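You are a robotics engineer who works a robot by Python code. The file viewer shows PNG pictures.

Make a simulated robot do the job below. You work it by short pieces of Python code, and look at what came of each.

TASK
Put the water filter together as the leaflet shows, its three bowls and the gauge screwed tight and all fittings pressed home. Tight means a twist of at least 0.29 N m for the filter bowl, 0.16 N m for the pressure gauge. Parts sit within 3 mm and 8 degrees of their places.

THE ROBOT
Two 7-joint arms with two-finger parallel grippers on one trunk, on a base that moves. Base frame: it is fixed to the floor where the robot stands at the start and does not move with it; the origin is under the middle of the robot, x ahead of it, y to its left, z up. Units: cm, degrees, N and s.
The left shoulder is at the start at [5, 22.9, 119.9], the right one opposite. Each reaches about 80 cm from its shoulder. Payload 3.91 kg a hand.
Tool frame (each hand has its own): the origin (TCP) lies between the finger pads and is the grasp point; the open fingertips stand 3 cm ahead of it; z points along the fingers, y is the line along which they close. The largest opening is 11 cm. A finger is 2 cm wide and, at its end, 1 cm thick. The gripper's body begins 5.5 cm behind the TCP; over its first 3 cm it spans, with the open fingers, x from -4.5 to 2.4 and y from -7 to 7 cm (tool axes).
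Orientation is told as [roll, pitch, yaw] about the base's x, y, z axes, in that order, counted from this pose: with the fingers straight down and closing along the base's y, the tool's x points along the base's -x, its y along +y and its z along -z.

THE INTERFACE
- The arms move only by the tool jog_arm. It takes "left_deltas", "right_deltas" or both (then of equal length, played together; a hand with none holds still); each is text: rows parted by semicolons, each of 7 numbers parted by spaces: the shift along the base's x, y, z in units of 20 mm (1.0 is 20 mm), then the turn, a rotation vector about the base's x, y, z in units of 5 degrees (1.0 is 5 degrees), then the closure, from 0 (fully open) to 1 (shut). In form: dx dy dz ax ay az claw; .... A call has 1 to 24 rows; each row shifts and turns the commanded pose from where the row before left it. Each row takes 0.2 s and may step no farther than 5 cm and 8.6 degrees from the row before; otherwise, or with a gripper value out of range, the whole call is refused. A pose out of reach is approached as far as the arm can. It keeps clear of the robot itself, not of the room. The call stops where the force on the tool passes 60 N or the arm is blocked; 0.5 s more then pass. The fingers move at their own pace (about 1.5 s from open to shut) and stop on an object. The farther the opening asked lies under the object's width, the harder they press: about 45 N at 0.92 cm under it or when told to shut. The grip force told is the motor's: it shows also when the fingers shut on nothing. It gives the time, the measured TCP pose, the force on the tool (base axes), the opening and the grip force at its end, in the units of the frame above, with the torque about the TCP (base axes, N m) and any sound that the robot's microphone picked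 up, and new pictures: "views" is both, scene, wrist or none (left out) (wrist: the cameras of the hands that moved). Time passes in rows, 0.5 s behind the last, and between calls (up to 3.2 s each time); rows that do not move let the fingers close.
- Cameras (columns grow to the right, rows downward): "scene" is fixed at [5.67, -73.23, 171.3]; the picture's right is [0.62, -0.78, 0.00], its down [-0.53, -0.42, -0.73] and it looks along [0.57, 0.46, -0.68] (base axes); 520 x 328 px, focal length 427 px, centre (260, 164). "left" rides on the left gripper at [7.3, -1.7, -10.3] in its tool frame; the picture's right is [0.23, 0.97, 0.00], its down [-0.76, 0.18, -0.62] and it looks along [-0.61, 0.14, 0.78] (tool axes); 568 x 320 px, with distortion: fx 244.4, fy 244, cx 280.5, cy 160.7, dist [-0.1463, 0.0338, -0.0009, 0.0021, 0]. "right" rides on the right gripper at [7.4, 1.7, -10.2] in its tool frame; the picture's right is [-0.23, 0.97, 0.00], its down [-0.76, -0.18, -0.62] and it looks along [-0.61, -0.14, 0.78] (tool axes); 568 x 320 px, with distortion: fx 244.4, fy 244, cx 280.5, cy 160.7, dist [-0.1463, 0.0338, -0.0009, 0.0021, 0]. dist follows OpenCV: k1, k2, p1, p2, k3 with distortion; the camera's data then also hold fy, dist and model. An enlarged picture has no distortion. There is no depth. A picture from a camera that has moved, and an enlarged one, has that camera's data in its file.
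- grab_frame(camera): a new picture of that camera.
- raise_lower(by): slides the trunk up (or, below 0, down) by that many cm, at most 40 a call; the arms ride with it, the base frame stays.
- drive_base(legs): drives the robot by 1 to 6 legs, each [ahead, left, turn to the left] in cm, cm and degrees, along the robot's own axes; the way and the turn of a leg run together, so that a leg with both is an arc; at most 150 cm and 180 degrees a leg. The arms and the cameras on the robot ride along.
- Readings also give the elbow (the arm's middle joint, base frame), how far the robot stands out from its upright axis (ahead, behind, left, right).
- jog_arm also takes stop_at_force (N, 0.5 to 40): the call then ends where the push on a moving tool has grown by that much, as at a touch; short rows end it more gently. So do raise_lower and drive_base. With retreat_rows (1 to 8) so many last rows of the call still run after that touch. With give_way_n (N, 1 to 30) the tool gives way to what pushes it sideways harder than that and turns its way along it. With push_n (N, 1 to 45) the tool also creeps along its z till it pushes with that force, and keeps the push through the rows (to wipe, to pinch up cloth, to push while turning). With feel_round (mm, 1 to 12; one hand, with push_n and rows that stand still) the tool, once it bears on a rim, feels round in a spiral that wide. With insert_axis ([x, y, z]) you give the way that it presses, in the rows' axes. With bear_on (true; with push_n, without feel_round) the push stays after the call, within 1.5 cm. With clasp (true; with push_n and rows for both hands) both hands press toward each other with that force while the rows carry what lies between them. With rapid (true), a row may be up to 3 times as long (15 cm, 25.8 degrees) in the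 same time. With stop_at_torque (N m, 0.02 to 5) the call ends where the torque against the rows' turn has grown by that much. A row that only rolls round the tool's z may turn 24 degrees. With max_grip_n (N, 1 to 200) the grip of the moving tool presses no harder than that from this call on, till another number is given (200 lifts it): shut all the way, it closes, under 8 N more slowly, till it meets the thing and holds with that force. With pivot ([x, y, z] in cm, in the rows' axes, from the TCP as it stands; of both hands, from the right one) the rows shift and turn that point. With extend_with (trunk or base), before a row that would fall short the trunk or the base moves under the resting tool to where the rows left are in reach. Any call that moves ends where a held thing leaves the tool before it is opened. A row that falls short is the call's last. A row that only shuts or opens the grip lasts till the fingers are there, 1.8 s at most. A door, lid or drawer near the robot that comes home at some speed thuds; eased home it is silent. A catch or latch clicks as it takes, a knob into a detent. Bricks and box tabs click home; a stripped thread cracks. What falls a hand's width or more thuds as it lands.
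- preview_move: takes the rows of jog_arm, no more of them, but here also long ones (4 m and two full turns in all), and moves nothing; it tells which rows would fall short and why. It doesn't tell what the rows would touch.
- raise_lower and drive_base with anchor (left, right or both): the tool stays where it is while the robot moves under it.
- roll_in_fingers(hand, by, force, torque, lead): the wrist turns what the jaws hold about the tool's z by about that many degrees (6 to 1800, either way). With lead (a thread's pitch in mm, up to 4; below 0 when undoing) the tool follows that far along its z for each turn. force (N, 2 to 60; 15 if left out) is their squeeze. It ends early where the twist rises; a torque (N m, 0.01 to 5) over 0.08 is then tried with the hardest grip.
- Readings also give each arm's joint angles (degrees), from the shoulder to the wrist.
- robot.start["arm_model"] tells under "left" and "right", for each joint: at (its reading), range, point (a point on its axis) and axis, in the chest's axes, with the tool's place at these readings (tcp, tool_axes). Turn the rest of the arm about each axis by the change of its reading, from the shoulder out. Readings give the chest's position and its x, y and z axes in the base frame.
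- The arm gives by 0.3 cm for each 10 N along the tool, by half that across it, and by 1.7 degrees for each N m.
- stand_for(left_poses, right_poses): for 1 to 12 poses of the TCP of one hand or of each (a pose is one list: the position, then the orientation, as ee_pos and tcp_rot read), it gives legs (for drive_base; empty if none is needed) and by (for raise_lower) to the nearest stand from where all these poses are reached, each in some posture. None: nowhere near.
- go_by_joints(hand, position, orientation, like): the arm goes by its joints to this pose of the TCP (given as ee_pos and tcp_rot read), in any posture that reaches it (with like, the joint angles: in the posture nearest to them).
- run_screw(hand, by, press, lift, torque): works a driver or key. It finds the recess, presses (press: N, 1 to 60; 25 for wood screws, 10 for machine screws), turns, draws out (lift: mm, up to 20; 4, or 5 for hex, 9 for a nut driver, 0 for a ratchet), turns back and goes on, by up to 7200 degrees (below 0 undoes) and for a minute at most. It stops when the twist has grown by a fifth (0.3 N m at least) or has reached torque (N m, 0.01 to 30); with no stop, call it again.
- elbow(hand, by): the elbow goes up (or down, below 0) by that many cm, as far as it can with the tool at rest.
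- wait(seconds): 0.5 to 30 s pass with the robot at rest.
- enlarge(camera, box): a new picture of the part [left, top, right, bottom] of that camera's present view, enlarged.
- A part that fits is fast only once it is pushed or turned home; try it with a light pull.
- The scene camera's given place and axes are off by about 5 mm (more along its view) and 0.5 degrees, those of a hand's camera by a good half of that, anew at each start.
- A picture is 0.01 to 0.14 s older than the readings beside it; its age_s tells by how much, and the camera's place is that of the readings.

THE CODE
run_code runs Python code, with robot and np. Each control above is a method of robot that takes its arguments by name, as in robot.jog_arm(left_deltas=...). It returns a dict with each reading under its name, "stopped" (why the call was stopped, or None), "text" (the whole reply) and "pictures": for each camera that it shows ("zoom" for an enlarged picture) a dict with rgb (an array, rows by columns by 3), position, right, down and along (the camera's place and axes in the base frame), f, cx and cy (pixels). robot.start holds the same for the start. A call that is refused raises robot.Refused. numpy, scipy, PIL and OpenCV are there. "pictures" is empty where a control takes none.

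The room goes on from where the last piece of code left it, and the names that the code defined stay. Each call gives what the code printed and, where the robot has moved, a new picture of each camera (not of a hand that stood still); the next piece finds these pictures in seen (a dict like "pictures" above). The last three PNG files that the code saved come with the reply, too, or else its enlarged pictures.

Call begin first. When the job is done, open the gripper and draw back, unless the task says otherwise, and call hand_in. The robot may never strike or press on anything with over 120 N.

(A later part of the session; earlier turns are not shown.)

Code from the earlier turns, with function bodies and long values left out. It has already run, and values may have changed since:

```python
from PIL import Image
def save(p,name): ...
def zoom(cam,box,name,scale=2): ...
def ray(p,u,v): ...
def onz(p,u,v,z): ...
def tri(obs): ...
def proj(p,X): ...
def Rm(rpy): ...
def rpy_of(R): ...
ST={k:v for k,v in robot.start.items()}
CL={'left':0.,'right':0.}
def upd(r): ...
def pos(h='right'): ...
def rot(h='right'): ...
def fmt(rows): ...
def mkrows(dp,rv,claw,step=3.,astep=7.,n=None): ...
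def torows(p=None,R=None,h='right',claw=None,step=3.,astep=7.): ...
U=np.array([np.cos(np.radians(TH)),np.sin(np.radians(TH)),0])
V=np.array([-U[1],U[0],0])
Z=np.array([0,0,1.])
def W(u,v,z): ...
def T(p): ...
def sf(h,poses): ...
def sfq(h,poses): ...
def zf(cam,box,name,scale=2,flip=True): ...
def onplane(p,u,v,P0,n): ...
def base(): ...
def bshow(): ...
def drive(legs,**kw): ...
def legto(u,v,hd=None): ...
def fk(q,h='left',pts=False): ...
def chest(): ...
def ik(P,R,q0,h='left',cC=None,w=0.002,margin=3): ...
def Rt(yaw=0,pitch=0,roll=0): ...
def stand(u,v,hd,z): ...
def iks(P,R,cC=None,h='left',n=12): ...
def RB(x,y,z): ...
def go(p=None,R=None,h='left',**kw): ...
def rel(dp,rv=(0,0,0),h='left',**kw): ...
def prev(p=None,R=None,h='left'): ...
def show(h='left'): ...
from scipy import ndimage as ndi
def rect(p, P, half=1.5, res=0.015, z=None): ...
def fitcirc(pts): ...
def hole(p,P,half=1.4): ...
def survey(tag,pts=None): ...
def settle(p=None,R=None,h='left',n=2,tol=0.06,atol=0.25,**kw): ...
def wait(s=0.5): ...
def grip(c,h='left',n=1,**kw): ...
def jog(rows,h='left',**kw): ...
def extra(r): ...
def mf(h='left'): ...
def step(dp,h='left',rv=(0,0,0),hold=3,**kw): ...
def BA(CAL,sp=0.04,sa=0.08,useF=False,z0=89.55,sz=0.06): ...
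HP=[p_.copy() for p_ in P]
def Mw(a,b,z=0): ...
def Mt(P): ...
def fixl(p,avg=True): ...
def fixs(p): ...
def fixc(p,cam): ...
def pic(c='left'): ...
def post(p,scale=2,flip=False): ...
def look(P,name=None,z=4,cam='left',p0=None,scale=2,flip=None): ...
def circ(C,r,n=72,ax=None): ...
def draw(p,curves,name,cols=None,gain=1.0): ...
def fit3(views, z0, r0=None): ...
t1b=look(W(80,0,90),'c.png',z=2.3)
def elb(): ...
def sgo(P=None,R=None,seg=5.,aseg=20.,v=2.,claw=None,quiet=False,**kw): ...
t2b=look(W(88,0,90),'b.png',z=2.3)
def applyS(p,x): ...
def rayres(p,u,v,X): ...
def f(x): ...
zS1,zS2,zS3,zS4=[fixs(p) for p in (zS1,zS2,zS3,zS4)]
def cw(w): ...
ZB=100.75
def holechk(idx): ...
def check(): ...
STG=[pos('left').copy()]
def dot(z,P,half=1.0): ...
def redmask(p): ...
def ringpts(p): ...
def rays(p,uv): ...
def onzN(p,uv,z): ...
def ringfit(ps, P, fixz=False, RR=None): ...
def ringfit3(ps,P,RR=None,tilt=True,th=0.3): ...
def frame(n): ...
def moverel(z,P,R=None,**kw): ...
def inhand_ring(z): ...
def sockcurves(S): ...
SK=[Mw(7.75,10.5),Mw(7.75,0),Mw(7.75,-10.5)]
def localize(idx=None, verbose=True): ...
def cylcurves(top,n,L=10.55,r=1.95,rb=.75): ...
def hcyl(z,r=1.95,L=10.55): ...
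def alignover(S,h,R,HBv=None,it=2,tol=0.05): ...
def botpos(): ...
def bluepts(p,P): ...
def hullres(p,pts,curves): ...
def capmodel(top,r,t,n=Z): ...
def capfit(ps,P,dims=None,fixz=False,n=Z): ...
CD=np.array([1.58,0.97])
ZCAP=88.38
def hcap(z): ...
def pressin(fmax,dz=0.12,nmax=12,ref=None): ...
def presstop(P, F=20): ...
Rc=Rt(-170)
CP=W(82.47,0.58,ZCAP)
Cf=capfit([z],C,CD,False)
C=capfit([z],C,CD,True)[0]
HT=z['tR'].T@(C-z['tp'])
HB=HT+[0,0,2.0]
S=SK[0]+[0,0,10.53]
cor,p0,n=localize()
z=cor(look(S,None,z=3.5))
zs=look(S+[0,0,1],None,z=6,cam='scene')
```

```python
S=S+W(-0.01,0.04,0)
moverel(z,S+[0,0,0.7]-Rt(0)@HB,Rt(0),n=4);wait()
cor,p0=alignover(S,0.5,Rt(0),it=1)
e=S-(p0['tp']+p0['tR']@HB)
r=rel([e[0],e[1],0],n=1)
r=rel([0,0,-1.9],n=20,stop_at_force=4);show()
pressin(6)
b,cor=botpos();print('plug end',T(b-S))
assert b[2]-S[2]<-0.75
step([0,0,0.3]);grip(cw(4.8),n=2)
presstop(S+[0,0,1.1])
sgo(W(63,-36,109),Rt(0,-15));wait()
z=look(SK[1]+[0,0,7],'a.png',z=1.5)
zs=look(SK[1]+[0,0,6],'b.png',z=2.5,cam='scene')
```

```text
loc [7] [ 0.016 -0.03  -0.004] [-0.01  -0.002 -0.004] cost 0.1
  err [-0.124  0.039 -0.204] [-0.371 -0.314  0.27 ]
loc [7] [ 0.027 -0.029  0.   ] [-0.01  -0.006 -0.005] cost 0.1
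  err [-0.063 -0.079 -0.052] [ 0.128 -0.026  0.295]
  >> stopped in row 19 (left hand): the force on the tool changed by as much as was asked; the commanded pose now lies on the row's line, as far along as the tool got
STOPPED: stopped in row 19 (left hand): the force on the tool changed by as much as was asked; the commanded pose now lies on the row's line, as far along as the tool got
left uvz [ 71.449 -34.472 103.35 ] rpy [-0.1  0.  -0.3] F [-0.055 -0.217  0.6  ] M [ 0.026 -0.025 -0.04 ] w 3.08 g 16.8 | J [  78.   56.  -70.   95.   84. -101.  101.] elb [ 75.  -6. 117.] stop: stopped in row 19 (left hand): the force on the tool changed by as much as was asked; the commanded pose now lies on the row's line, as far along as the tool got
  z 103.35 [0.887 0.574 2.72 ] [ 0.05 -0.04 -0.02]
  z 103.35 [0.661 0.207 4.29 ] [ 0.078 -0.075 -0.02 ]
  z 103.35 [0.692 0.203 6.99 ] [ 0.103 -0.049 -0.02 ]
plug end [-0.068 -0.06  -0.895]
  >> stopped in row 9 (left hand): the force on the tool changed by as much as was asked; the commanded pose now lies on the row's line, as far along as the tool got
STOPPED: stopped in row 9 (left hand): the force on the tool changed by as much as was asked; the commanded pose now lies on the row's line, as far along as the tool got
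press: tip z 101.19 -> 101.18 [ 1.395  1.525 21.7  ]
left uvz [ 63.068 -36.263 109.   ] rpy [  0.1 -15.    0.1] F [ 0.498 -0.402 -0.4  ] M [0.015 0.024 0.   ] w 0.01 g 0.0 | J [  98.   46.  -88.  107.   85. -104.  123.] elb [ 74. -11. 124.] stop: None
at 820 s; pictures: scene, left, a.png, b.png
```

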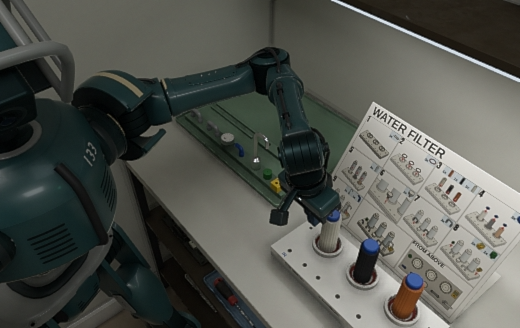

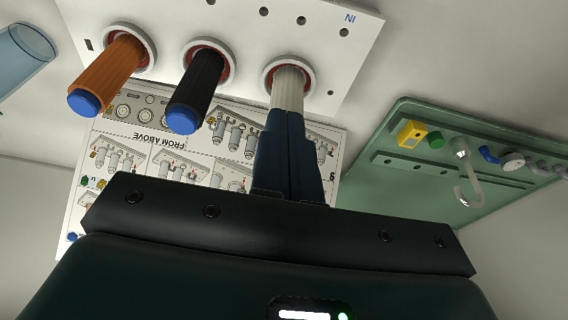

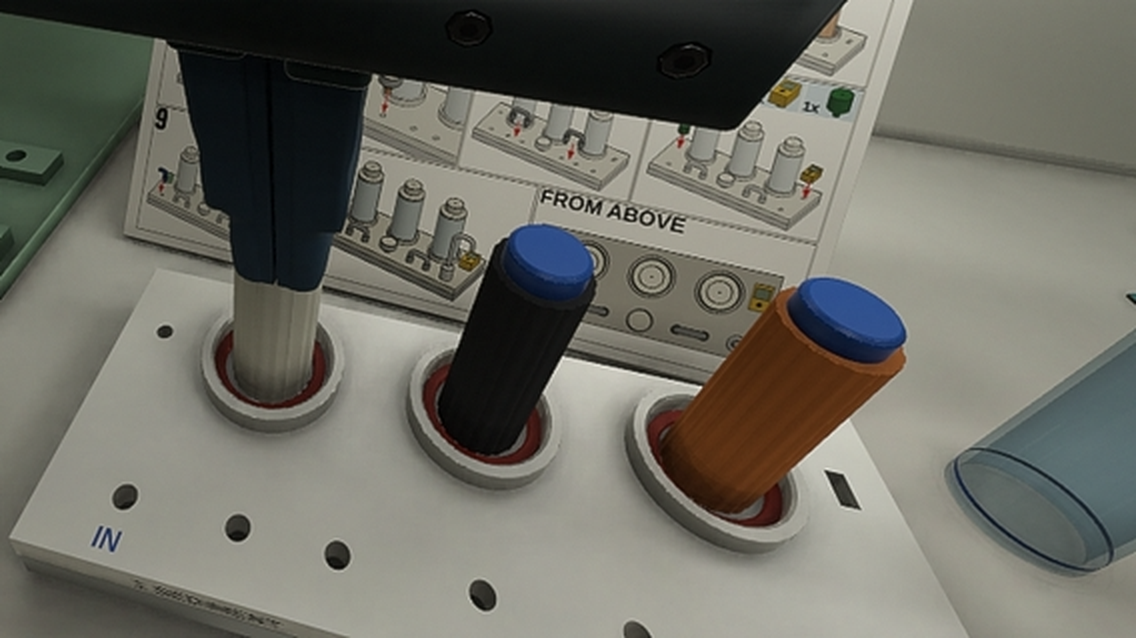

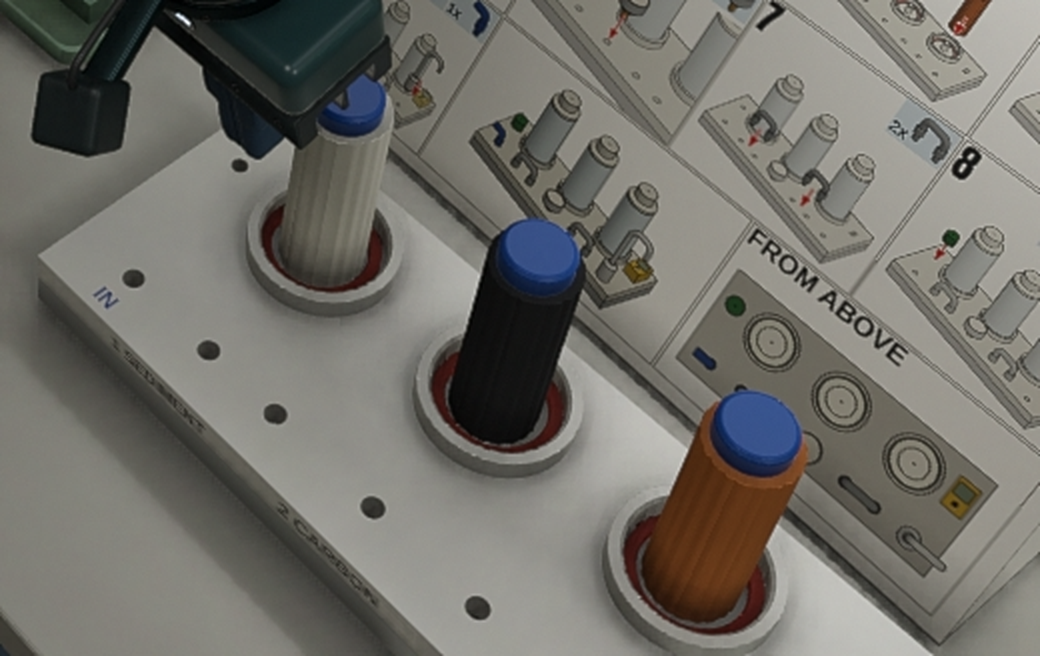

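```python
sgo(W(62,-36,111),Rt(0),claw=cw(6.0))
r=upd(robot.raise_lower(by=6.5));bshow()
drive([legto(20.5,-35)]);show()
print([T(s) for s in STG])
ZS=ZB-0.42
PB=np.r_[STG[2][:2],ZS]
sgo(PB+[0,0,9],Rt(0));sgo(PB+[0,0,4.5],Rt(0));wait()
z=look(PB,None,z=3);PB,c_,a_=dot(z,PB);print(T(PB),c_,a_);draw(z,[[PB],circ(PB,1.88),[np.r_[z['tp'][:2],ZS]]],'a.png',gain=1.0)
for S in SK: prev(S+[0,0,28.5],Rt(0))
```

```text
left uvz [ 62.058 -35.768 110.97 ] rpy [ 0.1 -0.4 -0.3] F [ 0.041 -1.117  0.2  ] M [0.015 0.024 0.01 ] w 5.96 g 0.1 | J [  97.   49.  -82.  103.   97. -102.  118.] elb [ 74.  -9. 124.] stop: None
base [ 20.65  -9.85 -76.3 ] uv [22.283 -5.186] hd -63.9 chest [ 22.112  -4.917 126.52 ] out [51.2, 29.5, 51.4, 58.4] trunk [-48.7, 1.6]
base [ 11.77 -38.23 -76.5 ] uv [ 19.705 -34.811] hd -64.1 chest [ 20.045 -34.449 126.56 ] out [51.2, 29.5, 51.4, 58.4] trunk [-48.6, 1.7]
left uvz [ 59.702 -65.426 117.48 ] rpy [ 0.  -0.5 -0.4] F [ 0.727 -0.045 -0.4  ] M [-0.012  0.008  0.   ] w 5.96 g 0.0 | J [  99.   49.  -84.  102.   98. -102.  118.] elb [ 72. -39. 130.] stop: None
[array([ 75.937, -73.416, 101.78 ]), array([ 66.146, -73.408, 101.97 ]), array([ 56.861, -73.413, 101.76 ])]
left uvz [ 56.939 -73.488 109.16 ] rpy [ 0.1 -0.1 -0.2] F [-0.359 -0.693  0.2  ] M [ 0.029  0.006 -0.02 ] w 5.96 g 0.0 | J [ 90.  35. -87.  88.  90. -93. 117.] elb [ 69. -45. 127.] stop: None
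left uvz [ 56.612 -73.355 104.81 ] rpy [ 0.  -0.1 -0.2] F [ 0.217 -0.055 -0.2  ] M [ 0.047  0.021 -0.01 ] w 5.96 g 0.1 | J [ 87.  35. -91.  88.  88. -88. 118.] elb [ 69. -46. 125.] stop: None
[ 56.912 -73.44  100.33 ] 100.73676146836772 0.029925
every row is in reach
every row is in reach
every row is in reach
at 828 s; pictures: scene, right, left, a.png
```

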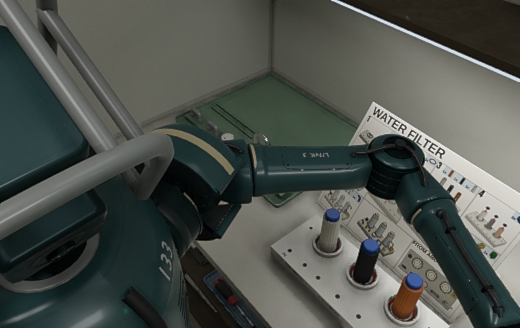

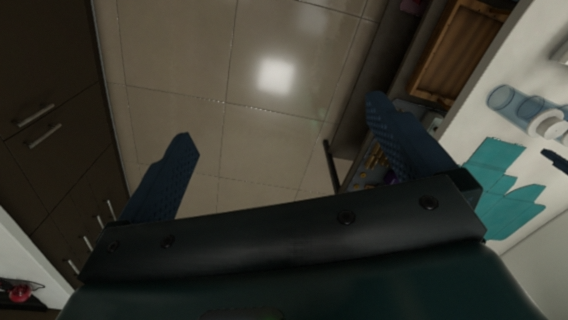

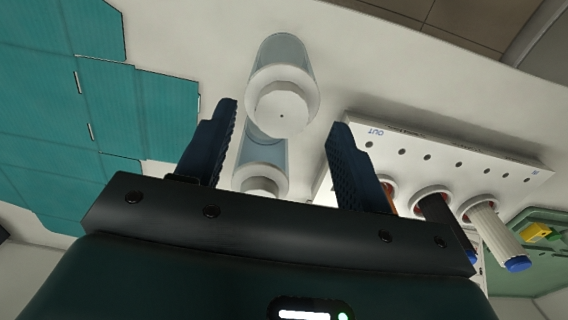

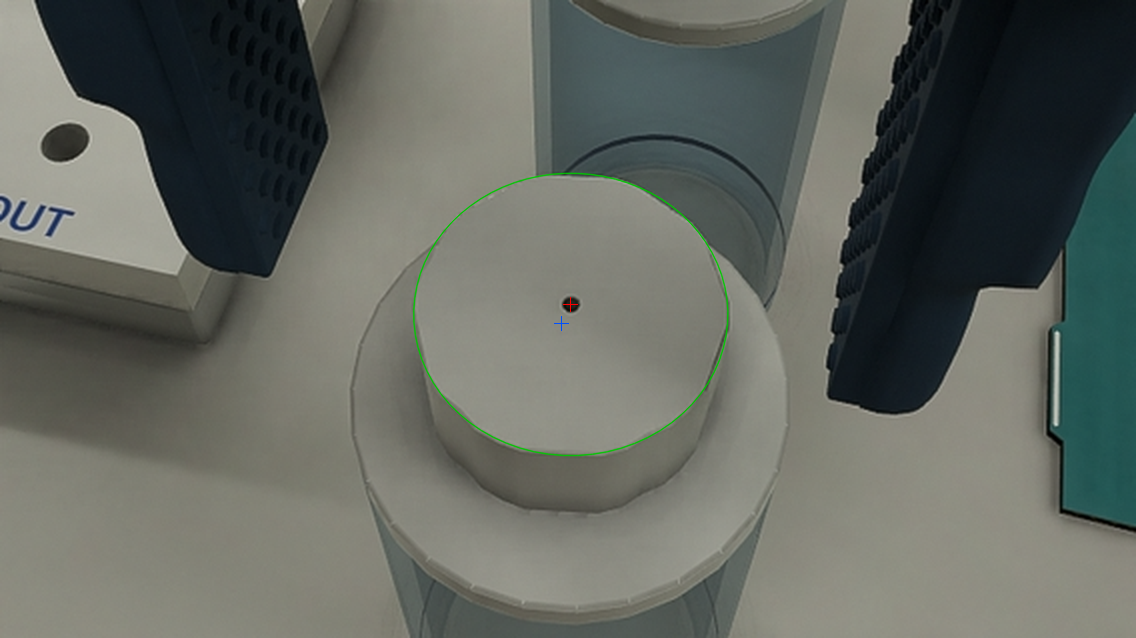

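```python
def pickbowl(z,PB):
    moverel(z,PB+[0,0,1.55],Rt(0),step=0.8,stop_at_force=5);wait()
    for i in range(3):
        z=look(PB,None,z=3.5);PB,c_,a_=dot(z,PB);e=PB+[0,0,1.55]-z['tp'];print('err',T(e))
        if np.linalg.norm(e[:2])<0.05 and abs(e[2])<0.12: break
        rel(e*0.8,n=1);wait()
    grip(1.0,n=2,max_grip_n=40);show()
    z=look(PB,None,z=3.5);PB,c_,a_=dot(z,PB);HT=z['tR'].T@(PB-z['tp']);HN=z['tR'].T@Z;print('in hand',HT,HN)
    rel([0,0,2],step=0.5)
    return HT,HN
HT,HN=pickbowl(z,PB)
LB=14.4
HB=HT-LB*HN
def hbowl(z): 
    n=z['tR']@HN;t=z['tp']+z['tR']@HT;F=frame(n);return [circ(t,1.88,ax=F),circ(t-LB*n,2.85,ax=F),circ(t-(LB-.5)*n,2.85,ax=F),circ(t-2.0*n,2.9,ax=F)]
wait();z=look(pos('left')-[0,0,9],None,z=2.8);draw(z,hbowl(z),'a.png')
sgo(pos('left')*[1,1,0]+[0,0,118.2]);sgo(W(62,-55,118.2));sgo(W(63,-36,118.2))
S=SK[0]
sgo(S+[0,0,12.8]-Rt(0)@HB,Rt(0));wait()
cor,p0=alignover(S,12.3,Rt(0),it=1)
z=cor(look(S+[0,0,11],None,z=2.8));draw(z,hbowl(z)+[circ(S+[0,0,10.5],1.95)],'b.png')
zs=look(S+[0,0,12],None,z=5,cam='scene');draw(zs,hbowl(z)+[circ(S+[0,0,10.5],1.95)],'c.png',gain=1.2)
```

```text
err [-0.091 -0.103 -0.022]
err [ 0.013  0.022 -0.079]
left uvz [ 56.98  -73.397 101.98 ] rpy [0.1 0.  0.3] F [ 0.24  0.77 -0.2 ] M [ 0.014 -0.017 -0.03 ] w 3.58 g 38.2 | J [ 84.  35. -91.  87.  85. -85. 117.] elb [ 69. -46. 124.] stop: None
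in hand [-0.021  0.02   1.629] [-0.     0.001 -1.   ]
left uvz [ 56.787 -73.173 118.37 ] rpy [0.2 0.  0.3] F [-0.064  0.293 -0.9  ] M [-0.005 -0.022  0.   ] w 3.58 g 38.1 | J [  98.   33.  -83.   85.   96. -102.  117.] elb [ 68. -46. 131.] stop: None
left uvz [ 62.084 -55.165 118.25 ] rpy [0.1 0.  0.3] F [-0.51 -0.01 -0.5 ] M [0.01  0.002 0.   ] w 3.58 g 37.9 | J [  99.   68.  -79.  119.  103. -105.  118.] elb [ 74. -29. 129.] stop: None
left uvz [ 63.066 -35.926 118.2  ] rpy [0.1 0.  0.2] F [ 1.139 -0.057 -1.7  ] M [ 0.002 -0.01  -0.01 ] w 3.58 g 37.9 | J [ 105.  109.  -75.  142.  111. -112.  100.] elb [ 66.  -8. 126.] stop: None
left uvz [ 71.708 -34.906 118.33 ] rpy [0.2 0.  0.3] F [ 0.424  0.4   -1.   ] M [0.029 0.006 0.   ] w 3.58 g 38.0 | J [  78.  114.  -61.  126.  105. -102.   79.] elb [ 64.  -7. 130.] stop: None
loc [7] [ 0.053 -0.107 -0.012] [-0.051 -0.012 -0.015] cost 0.9
  err [-0.129  0.382 -0.374] [-0.052  0.045 -0.346]
loc [7] [ 0.1   -0.015  0.018] [-0.015 -0.043 -0.01 ] cost 0.6
  err [ 0.089 -0.039 -0.305] [ 0.27  -0.376  0.072]
at 850 s; pictures: scene, left, a.png, b.png, c.png
```

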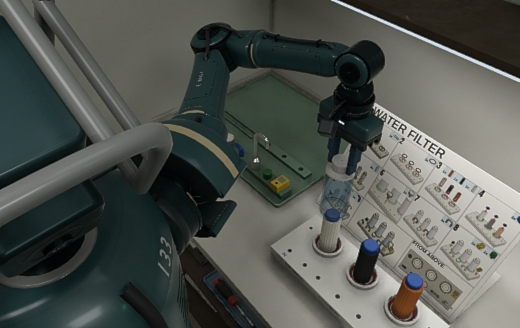

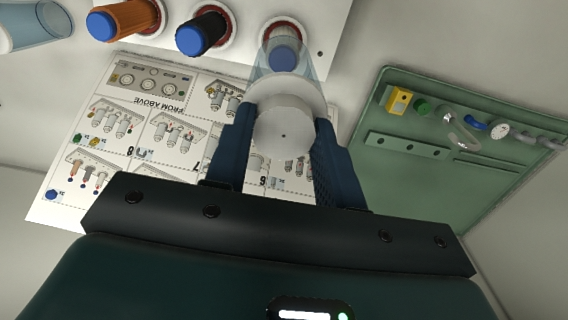

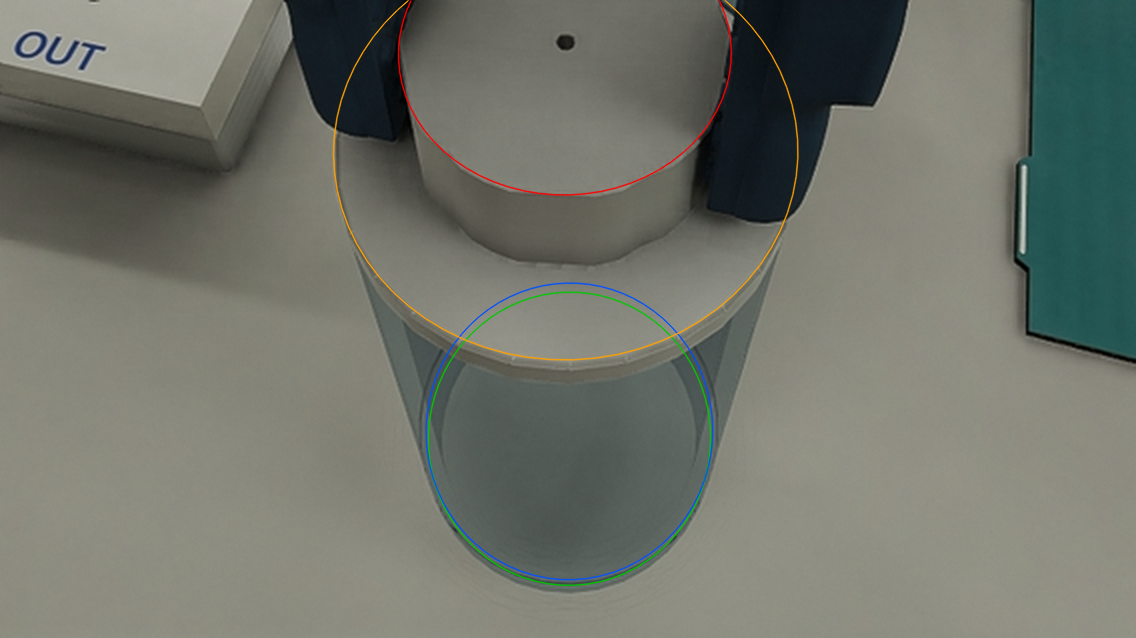

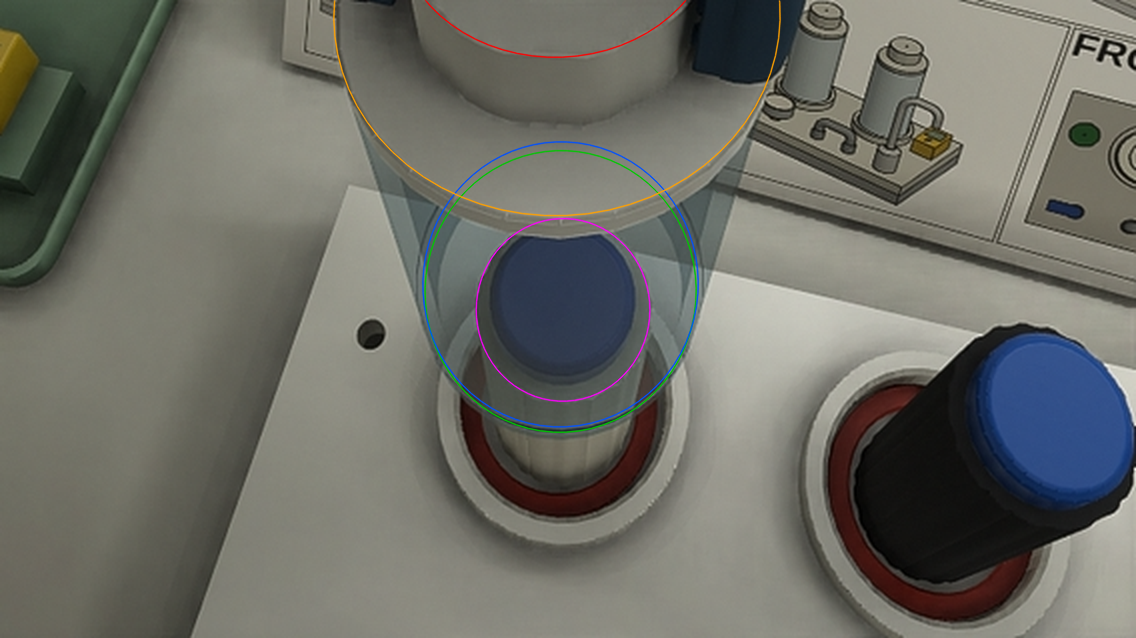

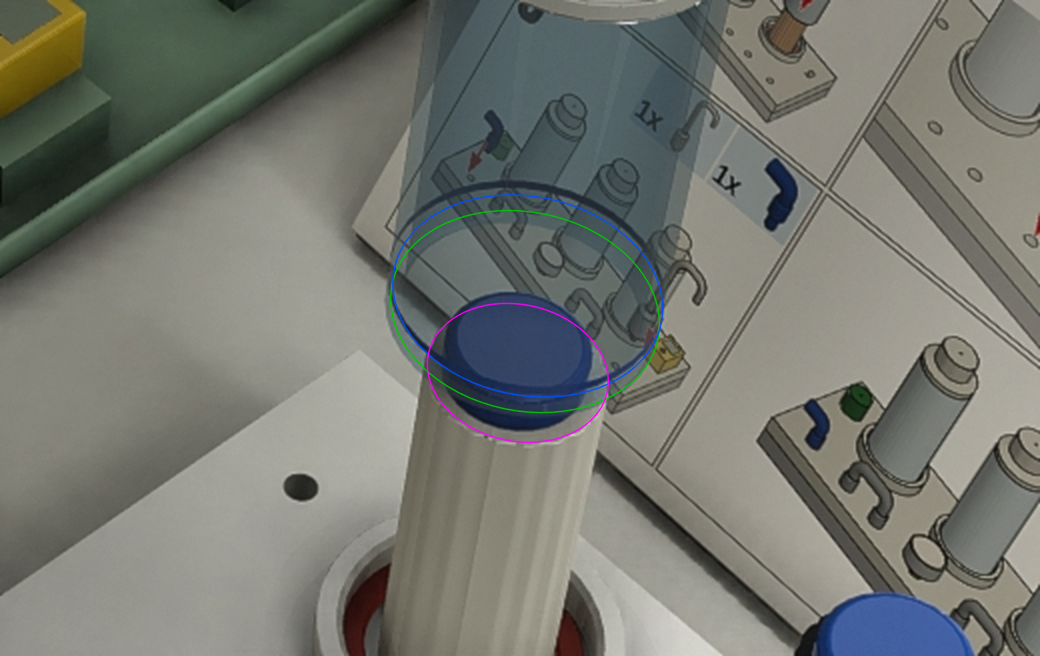

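```python
def hbowl(z): 
    n=z['tR']@HN;t=z['tp']+z['tR']@HT;F=frame(n);return [circ(t,1.88,ax=F),circ(t-LB*n,2.9,ax=F),circ(t-(LB-.75)*n,2.92,ax=F)]
e=S+[0,0,2.2]-(p0['tp']+p0['tR']@HB)
r=rel(e,step=0.8,stop_at_force=4);show();assert not r['stopped']
wait();cor,p0=alignover(S,1.7,Rt(0),it=2)
z=cor(look(S+[0,0,2],None,z=5));draw(z,hbowl(z)+sockcurves(S)[:2],'a.png')
zs=look(S+[0,0,2],None,z=6,cam='scene');draw(zs,hbowl(z)+sockcurves(S)[:2],'b.png',gain=1.2)
```

```text
left uvz [ 71.703 -34.416 107.68 ] rpy [-0.3  0.4 -0.1] F [-0.391 -0.086 -1.4  ] M [ 0.    0.   -0.01] w 3.58 g 37.6 | J [ 73. 118. -79. 130.  94. -81.  77.] elb [ 63.  -6. 131.] stop: None
loc [7] [ 0.018 -0.05  -0.008] [-0.017 -0.001 -0.006] cost 0.2
  err [ 0.037 -0.087 -0.375] [ 0.293 -0.374  0.161]
loc [7] [-0.019 -0.015 -0.01 ] [-0.004  0.008  0.   ] cost 0.0
  err [-0.002 -0.04  -0.153] [-0.051  0.026  0.124]
at 857 s; pictures: scene, left, a.png, b.png
```

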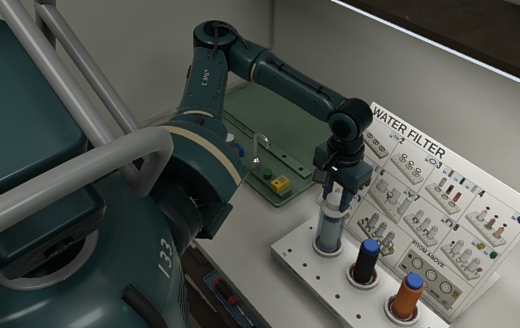

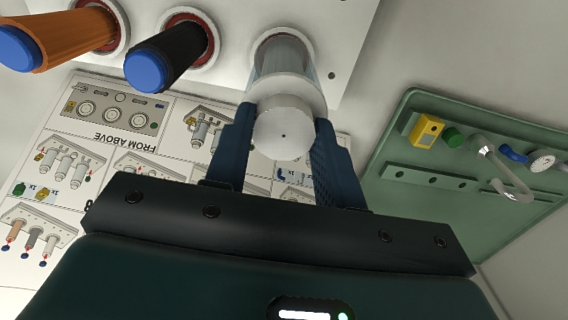

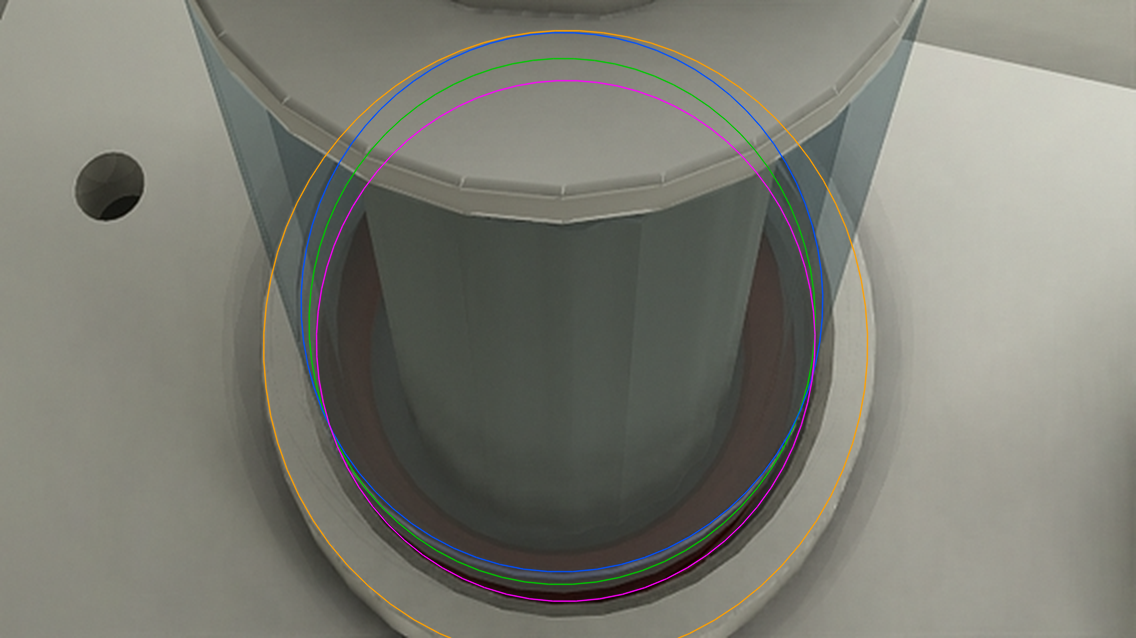

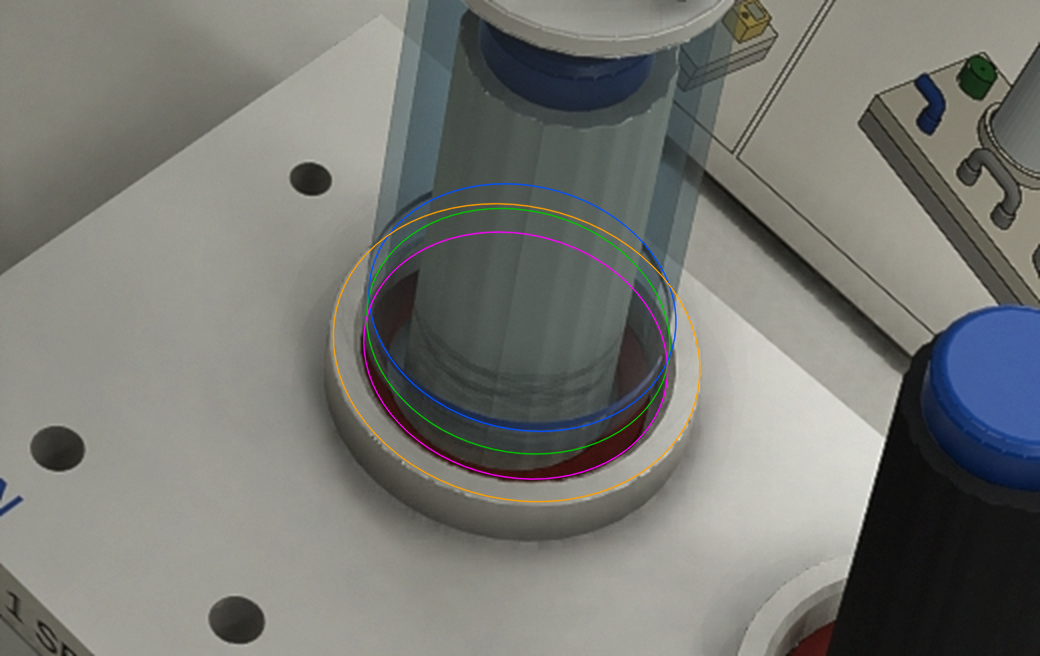

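```python
rel(W(0,-0.07,0),n=1)
r=rel([0,0,-1.8],n=20,stop_at_force=4);show()
b,cor=botpos();print('mouth',T(b-S))
pressin(6,dz=0.1,nmax=5)
b,cor=botpos();print('mouth',T(b-S));print([l for l in ST['text'].split('\n') if 'allow' in l])
zs=look(S+[0,0,2],'b.png',z=6,cam='scene')
```

```text
>> stopped in row 8 (left hand): the force on the tool changed by as much as was asked; the commanded pose now lies on the row's line, as far along as the tool got
STOPPED: stopped in row 8 (left hand): the force on the tool changed by as much as was asked; the commanded pose now lies on the row's line, as far along as the tool got
left uvz [ 71.624 -34.617 106.6  ] rpy [ 0.1  0.  -0.1] F [0.914 1.43  0.   ] M [ 0.004 -0.02   0.03 ] w 3.6 g 37.5 | J [ 72. 117. -80. 130.  92. -80.  78.] elb [ 64.  -6. 131.] stop: stopped in row 8 (left hand): the force on the tool changed by as much as was asked; the commanded pose now lies on the row's line, as far along as the tool got
mouth [0.148 0.001 1.086]
  z 106.60 [0.32  0.316 2.93 ] [-0.006  0.029  0.01 ]
  z 106.60 [0.577 0.311 2.1  ] [0.029 0.006 0.   ]
  z 106.60 [0.543 0.836 5.37 ] [0.038 0.06  0.   ]
  z 106.60 [0.42  1.208 7.35 ] [0.071 0.097 0.   ]
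mouth [0.153 0.003 1.081]
["left joints allow a turn about the tool's z of: [250.0, -90.0]"]
at 863 s; pictures: scene, left, b.png
```

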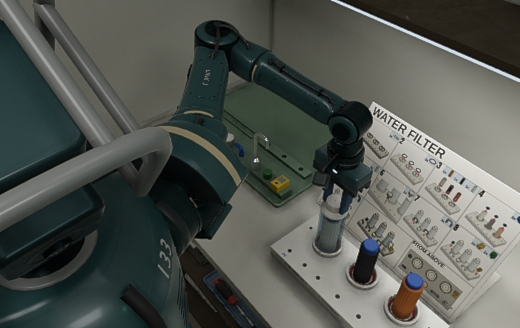

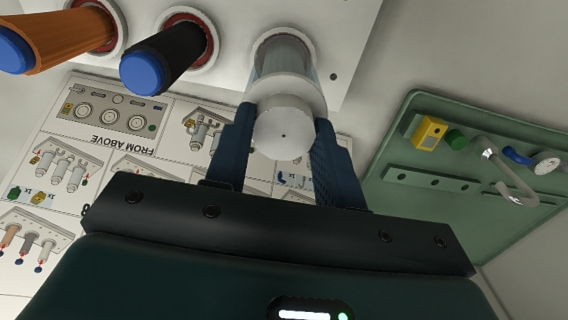

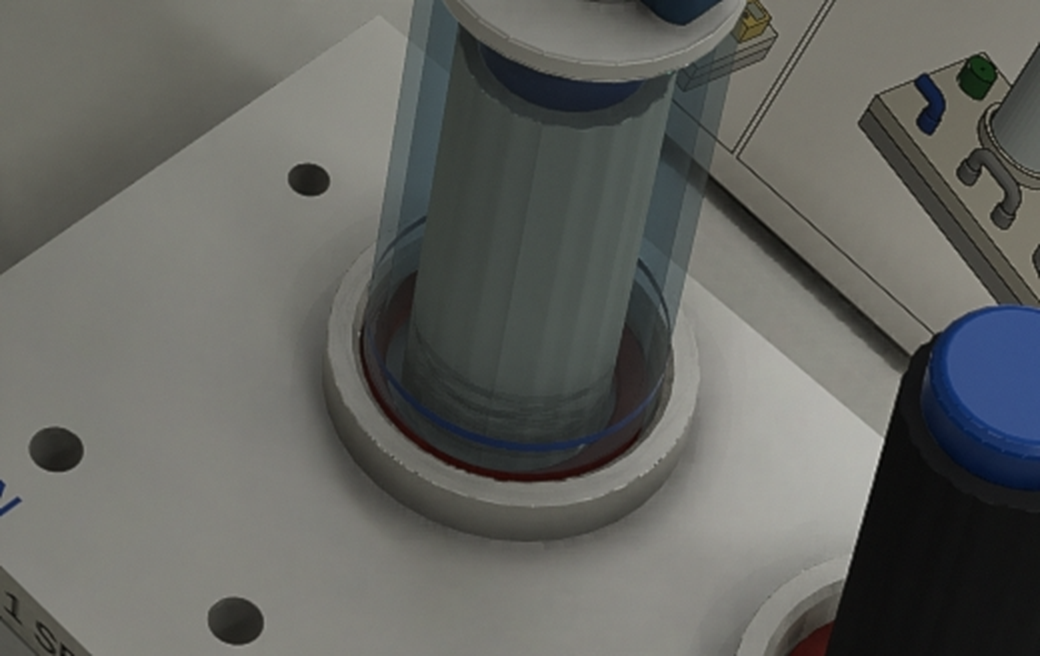

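```python
def turn(deg,rate=8.,**kw):
    # clockwise from above is positive
    n=int(np.ceil(abs(deg)/rate));rows=[[0,0,0,0,0,-deg/n/5,CL['left']]]*n
    return jog(rows,**kw)
def mom(n=4):
    M=[];F=[]
    for i in range(n): wait(0.5);M.append(T(ST['left_moment']));F.append(T(ST['left_ft_force']))
    return np.mean(M,0),np.mean(F,0)
def mcheck(idx=(0,1,2,3)):
    o=[]
    for i in idx:
        z=look(HP[i],None,z=6,cam='scene',scale=1);h_=hole(z,HP[i],half=1.6)
        if h_ is not None:o.append((i,T(h_[0]-HP[i])[:2].round(2).tolist()))
    print('manifold holes',o)
mcheck()
for k in range(3):
    r=turn(60,push_n=6,stop_at_torque=0.2);show()
    if r['stopped']:break
mcheck()
zs=look(S+[0,0,2],'b.png',z=6,cam='scene')
```

```text
manifold holes [(0, [-0.07, -0.01]), (1, [-0.05, -0.01]), (2, [-0.02, -0.0]), (3, [0.01, 0.01])]
left uvz [ 71.586 -34.677 106.56 ] rpy [  0.1   0.  -59.9] F [-0.541  0.598  4.2  ] M [0.099 0.063 0.04 ] w 3.6 g 37.8 | J [ 69. 117. -79. 130.  92. -78.  18.] elb [ 63.  -6. 132.] stop: None
left uvz [ 71.585 -34.718 106.56 ] rpy [   0.     0.  -120.1] F [-1.725 -0.072  3.8  ] M [0.086 0.029 0.05 ] w 3.6 g 37.5 | J [ 67. 117. -78. 130.  93. -77. -42.] elb [ 64.  -6. 132.] stop: None
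left uvz [ 71.563 -34.477 106.59 ] rpy [   0.     0.  -179.6] F [-2.088  2.51   3.8  ] M [0.059 0.013 0.06 ] w 3.6 g 37.6 | J [  65.  117.  -76.  130.   93.  -76. -102.] elb [ 64.  -7. 133.] stop: None
manifold holes [(0, [-0.07, -0.01]), (1, [-0.05, -0.01]), (2, [-0.02, -0.0]), (3, [0.01, 0.01])]
at 869 s; pictures: scene, left, b.png
```

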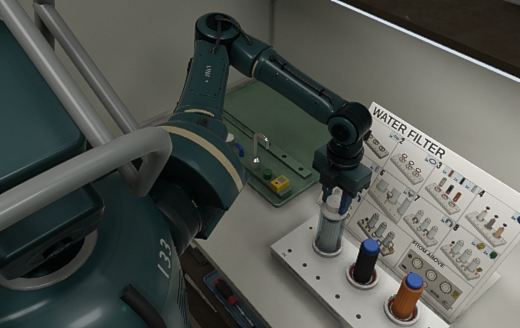

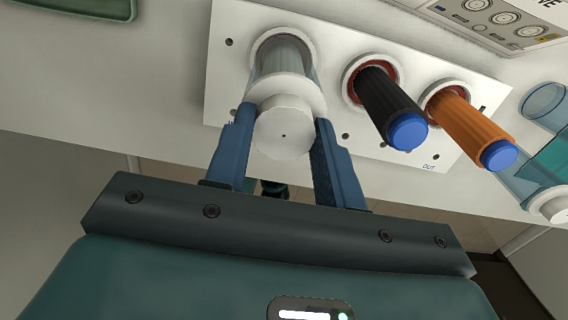

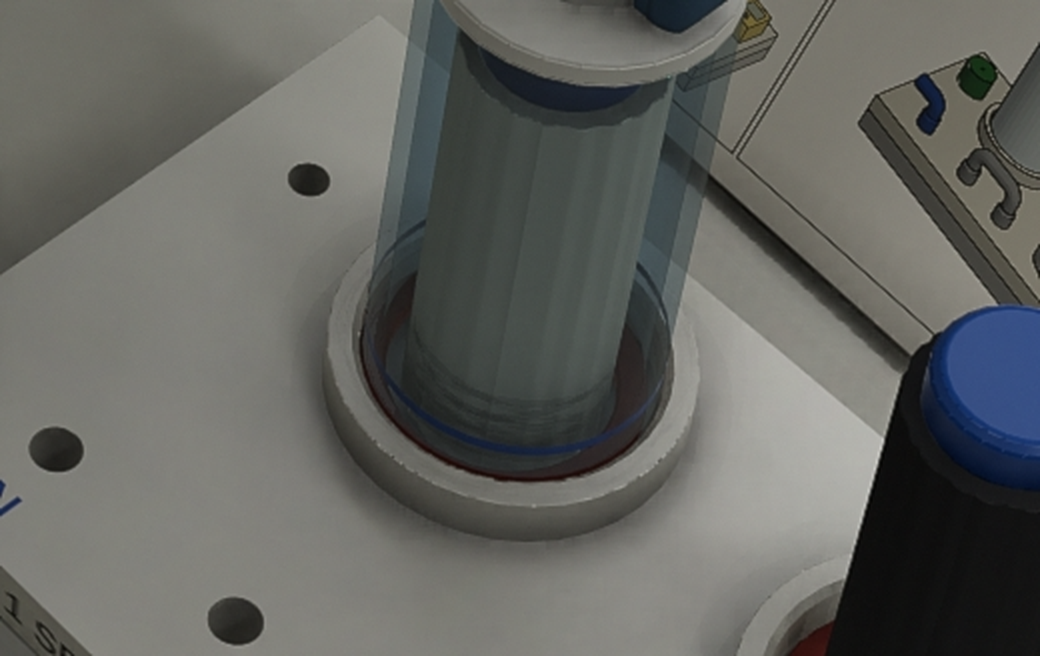

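```python
def lineh(S):
    zs=look(S+[0,0,2],None,z=6,cam='scene');a=zs['rgb'].astype(float);sc_=ndi.gaussian_filter(a[...,2]-0.5*(a[...,0]+a[...,1]),1)
    o=zs['position']-S;b0=np.arctan2(o@V,o@U);an=b0+np.radians(np.linspace(-45,45,40));hs=np.arange(0.9,2.6,0.02);out=[]
    for h in hs:
        X=S+[0,0,h]+2.92*(np.cos(an)[:,None]*U+np.sin(an)[:,None]*V);uv=proj(zs,X);out.append(ndi.map_coordinates(sc_,[uv[:,1],uv[:,0]],order=1).mean())
    out=np.array(out);i=out.argmax();w=np.clip(out-(out.max()+np.median(out))/2,0,None);return round(float((hs*w).sum()/w.sum()),3),round(float(out.max()-np.median(out)),1)
print('line',lineh(S))
def J7(): return ST['left_joint angles'][6]
def rewind(wopen=4.8,target=135,mult=30,F=40):
    grip(cw(wopen),n=2)
    d=mult*np.floor((target-J7())/mult);turn(-d,rate=20)
    grip(1.0,n=2,max_grip_n=F)
rewind();show()
for k in range(4):
    r=turn(70,push_n=5,stop_at_torque=0.15);show();print('line',lineh(S))
    if r['stopped']:break
zs=look(S+[0,0,2],'b.png',z=6,cam='scene')
```

```text
line (2.004, 25.3)
left uvz [ 71.708 -34.578 106.3  ] rpy [ 0.3 -0.2 29.8] F [-2.719  1.655  0.5  ] M [-0.008 -0.012  0.03 ] w 3.6 g 38.0 | J [ 62. 117. -75. 130.  93. -74. 108.] elb [ 64.  -7. 134.] stop: None
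left uvz [ 71.706 -34.569 106.25 ] rpy [  0.2  -0.2 -39.9] F [-1.902  3.063  4.5  ] M [0.023 0.036 0.04 ] w 3.6 g 37.5 | J [ 60. 118. -74. 130.  93. -73.  38.] elb [ 64.  -7. 134.] stop: None
line (1.956, 25.2)
left uvz [ 71.592 -34.563 106.28 ] rpy [   0.3   -0.2 -109.8] F [-1.818  1.75   6.3  ] M [0.008 0.012 0.02 ] w 3.6 g 37.6 | J [ 58. 118. -73. 130.  94. -72. -32.] elb [ 64.  -7. 134.] stop: None
line (1.909, 24.5)
left uvz [ 71.611 -34.559 106.23 ] rpy [   0.2   -0.3 -179.9] F [-2.488  2.934  3.1  ] M [ 0.006 -0.029  0.05 ] w 3.6 g 37.9 | J [  57.  118.  -73.  130.   94.  -71. -103.] elb [ 64.  -7. 134.] stop: None
line (1.86, 24.4)
left uvz [ 71.596 -34.582 106.07 ] rpy [  0.2  -0.3 110.1] F [-1.697  2.596  4.5  ] M [0.027 0.016 0.06 ] w 3.6 g 37.5 | J [  56.  118.  -72.  129.   94.  -71. -172.] elb [ 64.  -7. 134.] stop: None
line (1.81, 23.5)
at 883 s; pictures: scene, left, b.png
```

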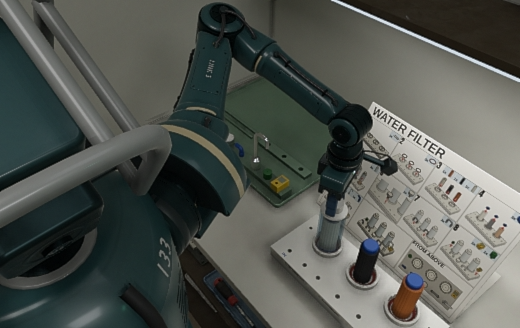

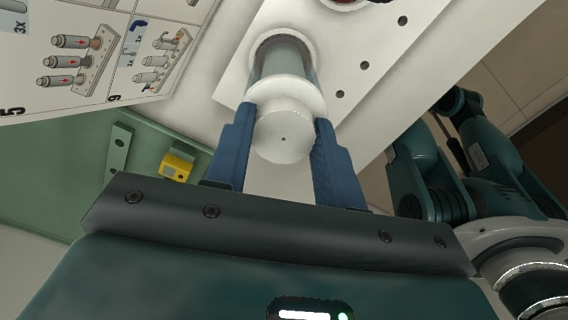

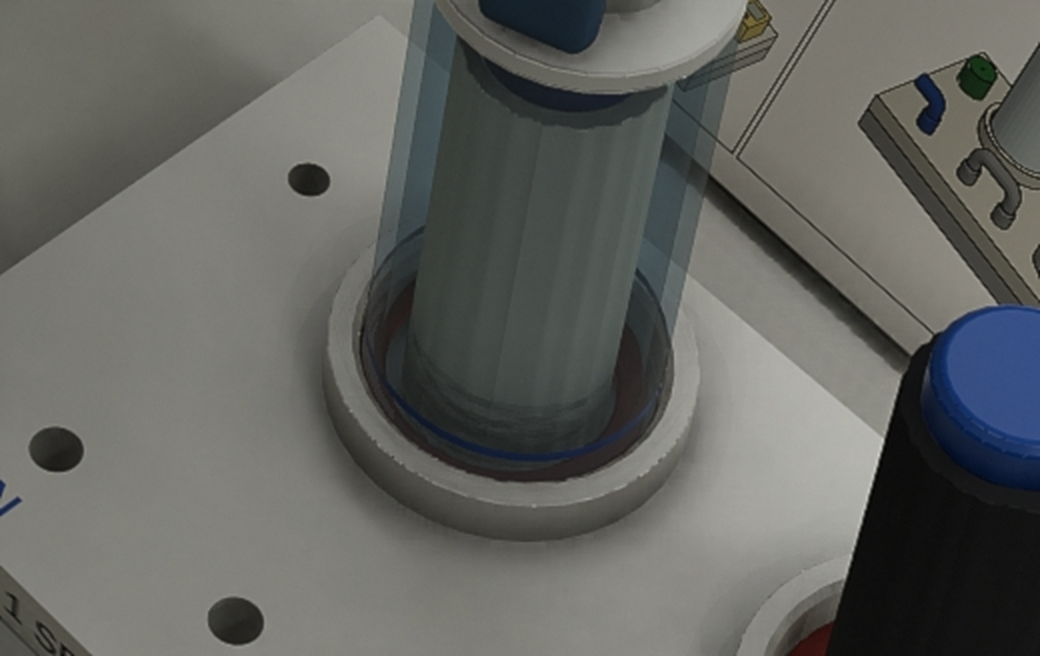

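```python
def center(gain=0.012):
    step([0,0,0],hold=5);f=mf()
    if np.linalg.norm(f[:2])>1.2: rel(W(f[0]*gain,f[1]*gain,0),n=1)
def screw(S,maxstrokes=3,rate=5.,tq=0.12,first=True):
    for s_ in range(maxstrokes):
        if J7()<-100: rewind()
        center()
        while J7()>-150:
            d=min(100,J7()+163)
            r=turn(d,rate=rate,push_n=5,stop_at_torque=tq);print('J7',J7(),'F',T(ST['left_ft_force']),'M',T(ST['left_moment']),'line',lineh(S))
            if r['stopped']: return True
    return False
done=screw(S,3);show()
print(mom());mcheck()
zs=look(S+[0,0,2],'b.png',z=6,cam='scene')
```

```text
J7 27.5 F [-1.058  2.02   4.5  ] M [0.   0.   0.03] line (1.776, 23.3)
J7 -72.8 F [-0.299  2.289  4.9  ] M [-0.051  0.091  0.06 ] line (1.704, 23.4)
J7 -163.0 F [-0.207 -0.455  4.7  ] M [-0.013  0.059  0.02 ] line (1.644, 23.2)
J7 6.9 F [0.295 0.986 4.5  ] M [0.017 0.014 0.04 ] line (1.606, 22.5)
J7 -93.6 F [-2.807  1.124  5.1  ] M [0.015 0.024 0.06 ] line (1.537, 21.5)
J7 -162.3 F [-1.004  2.237  6.1  ] M [-0.009  0.039  0.03 ] line (1.487, 21.3)
J7 6.9 F [ 0.943 -0.1    5.7  ] M [-0.007  0.08   0.04 ] line (1.492, 21.5)
J7 -92.9 F [-0.107  0.488  6.1  ] M [-0.005  0.071  0.07 ] line (1.422, 20.0)
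  >> stopped in row 10 (left hand): the torque grew by the amount asked; the commanded pose is now the measured one
STOPPED: stopped in row 10 (left hand): the torque grew by the amount asked; the commanded pose is now the measured one
J7 -135.7 F [ 0.567  1.148 -0.6  ] M [-0.093  0.143 -0.17 ] line (1.395, 19.4)
left uvz [ 71.697 -34.437 105.65 ] rpy [ -0.1  -0.1 147.3] F [ 0.567  1.148 -0.6  ] M [-0.093  0.143 -0.17 ] w 3.6 g 39.3 | J [  42.  121.  -64.  130.   97.  -63. -136.] elb [ 64.  -9. 138.] stop: stopped in row 10 (left hand): the torque grew by the amount asked; the commanded pose is now the measured one
(array([ 0.014, -0.017, -0.02 ]), array([-0.263, -0.083,  0.375]))
manifold holes [(0, [-0.07, -0.01]), (1, [-0.04, -0.01]), (2, [-0.02, -0.01]), (3, [0.01, 0.0])]
at 943 s; pictures: scene, left, b.png
```

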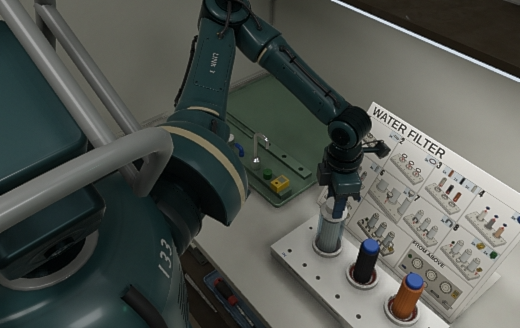

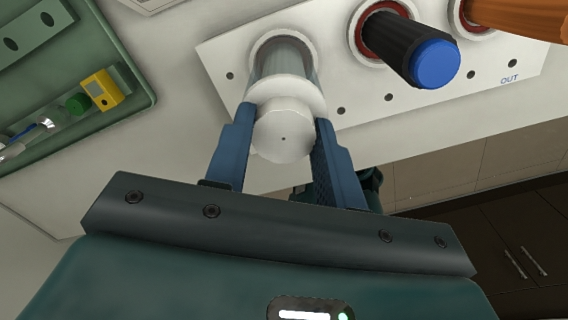

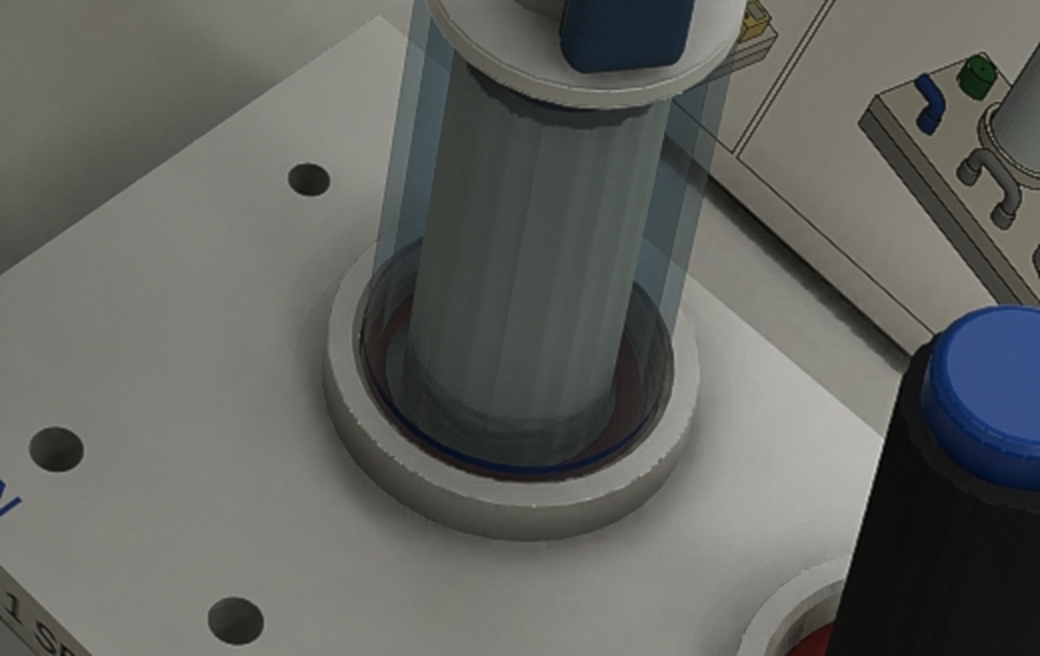

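```python
def tighten(target,d=1.0,nmax=28,P=None):
    for i in range(nmax):
        rows=[[0,0,0,0,0,-d/5,CL['left']]]+[[0,0,0,0,0,0,CL['left']]]*2
        r=jog(rows);m=[ST['left_moment'][2]]
        if m[0]>target-0.1:
            for k in range(2): wait(0.5);m.append(ST['left_moment'][2])
        print(' J7 %.1f yaw %.1f Mz'%(J7(),ST['left_tcp_rot'][2]),m,'F',T(ST['left_ft_force']))
        if np.mean(m)>=target or r['stopped'] or J7()<-169: break
    return np.mean(m)
tighten(0.38,nmax=14);mcheck();print(lineh(S))
Image.new('RGB',(8,8)).save('a.png')
```

```text
J7 -136.4 yaw 134.3 Mz [0.16] F [-3.58 -0.48  2.6 ]
 J7 -137.1 yaw 133.5 Mz [0.13] F [-1.67   0.145  0.   ]
 J7 -138.1 yaw 132.6 Mz [0.13] F [-1.229 -1.396  2.5  ]
 J7 -139.1 yaw 131.5 Mz [0.15] F [0.098 0.021 0.3  ]
 J7 -140.0 yaw 130.7 Mz [0.21] F [-3.287 -0.416 -0.1  ]
 J7 -141.1 yaw 129.5 Mz [0.23] F [-0.607 -0.031  0.5  ]
 J7 -142.1 yaw 128.6 Mz [0.19] F [ 0.617 -0.479 -0.1  ]
 J7 -143.0 yaw 127.8 Mz [0.19] F [-2.403 -2.576  1.3  ]
 J7 -144.2 yaw 126.5 Mz [0.21] F [-1.631 -1.894 -0.2  ]
 J7 -145.0 yaw 125.7 Mz [0.23] F [0.164 0.65  2.8  ]
 J7 -145.9 yaw 124.9 Mz [0.23] F [-0.824  0.024  2.5  ]
 J7 -146.9 yaw 123.6 Mz [0.24] F [-2.5    2.522  2.5  ]
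 J7 -148.0 yaw 122.8 Mz [0.28] F [-1.707 -2.014  2.   ]
 J7 -149.2 yaw 121.4 Mz [0.29, 0.22, 0.15] F [-0.229 -0.357 -0.4  ]
manifold holes [(0, [-0.07, -0.01]), (1, [-0.04, -0.01]), (2, [-0.02, -0.01]), (3, [0.01, 0.0])]
(1.391, 19.2)
at 953 s; pictures: scene, left, a.png
```

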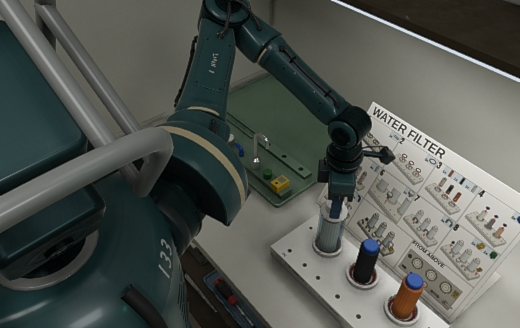

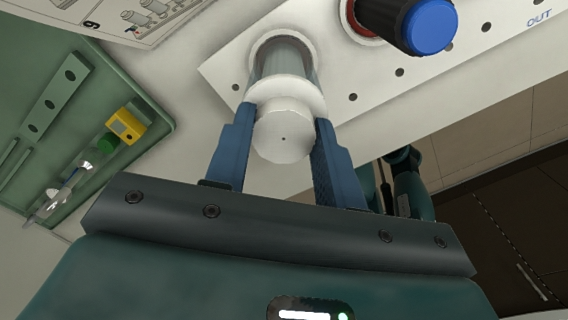

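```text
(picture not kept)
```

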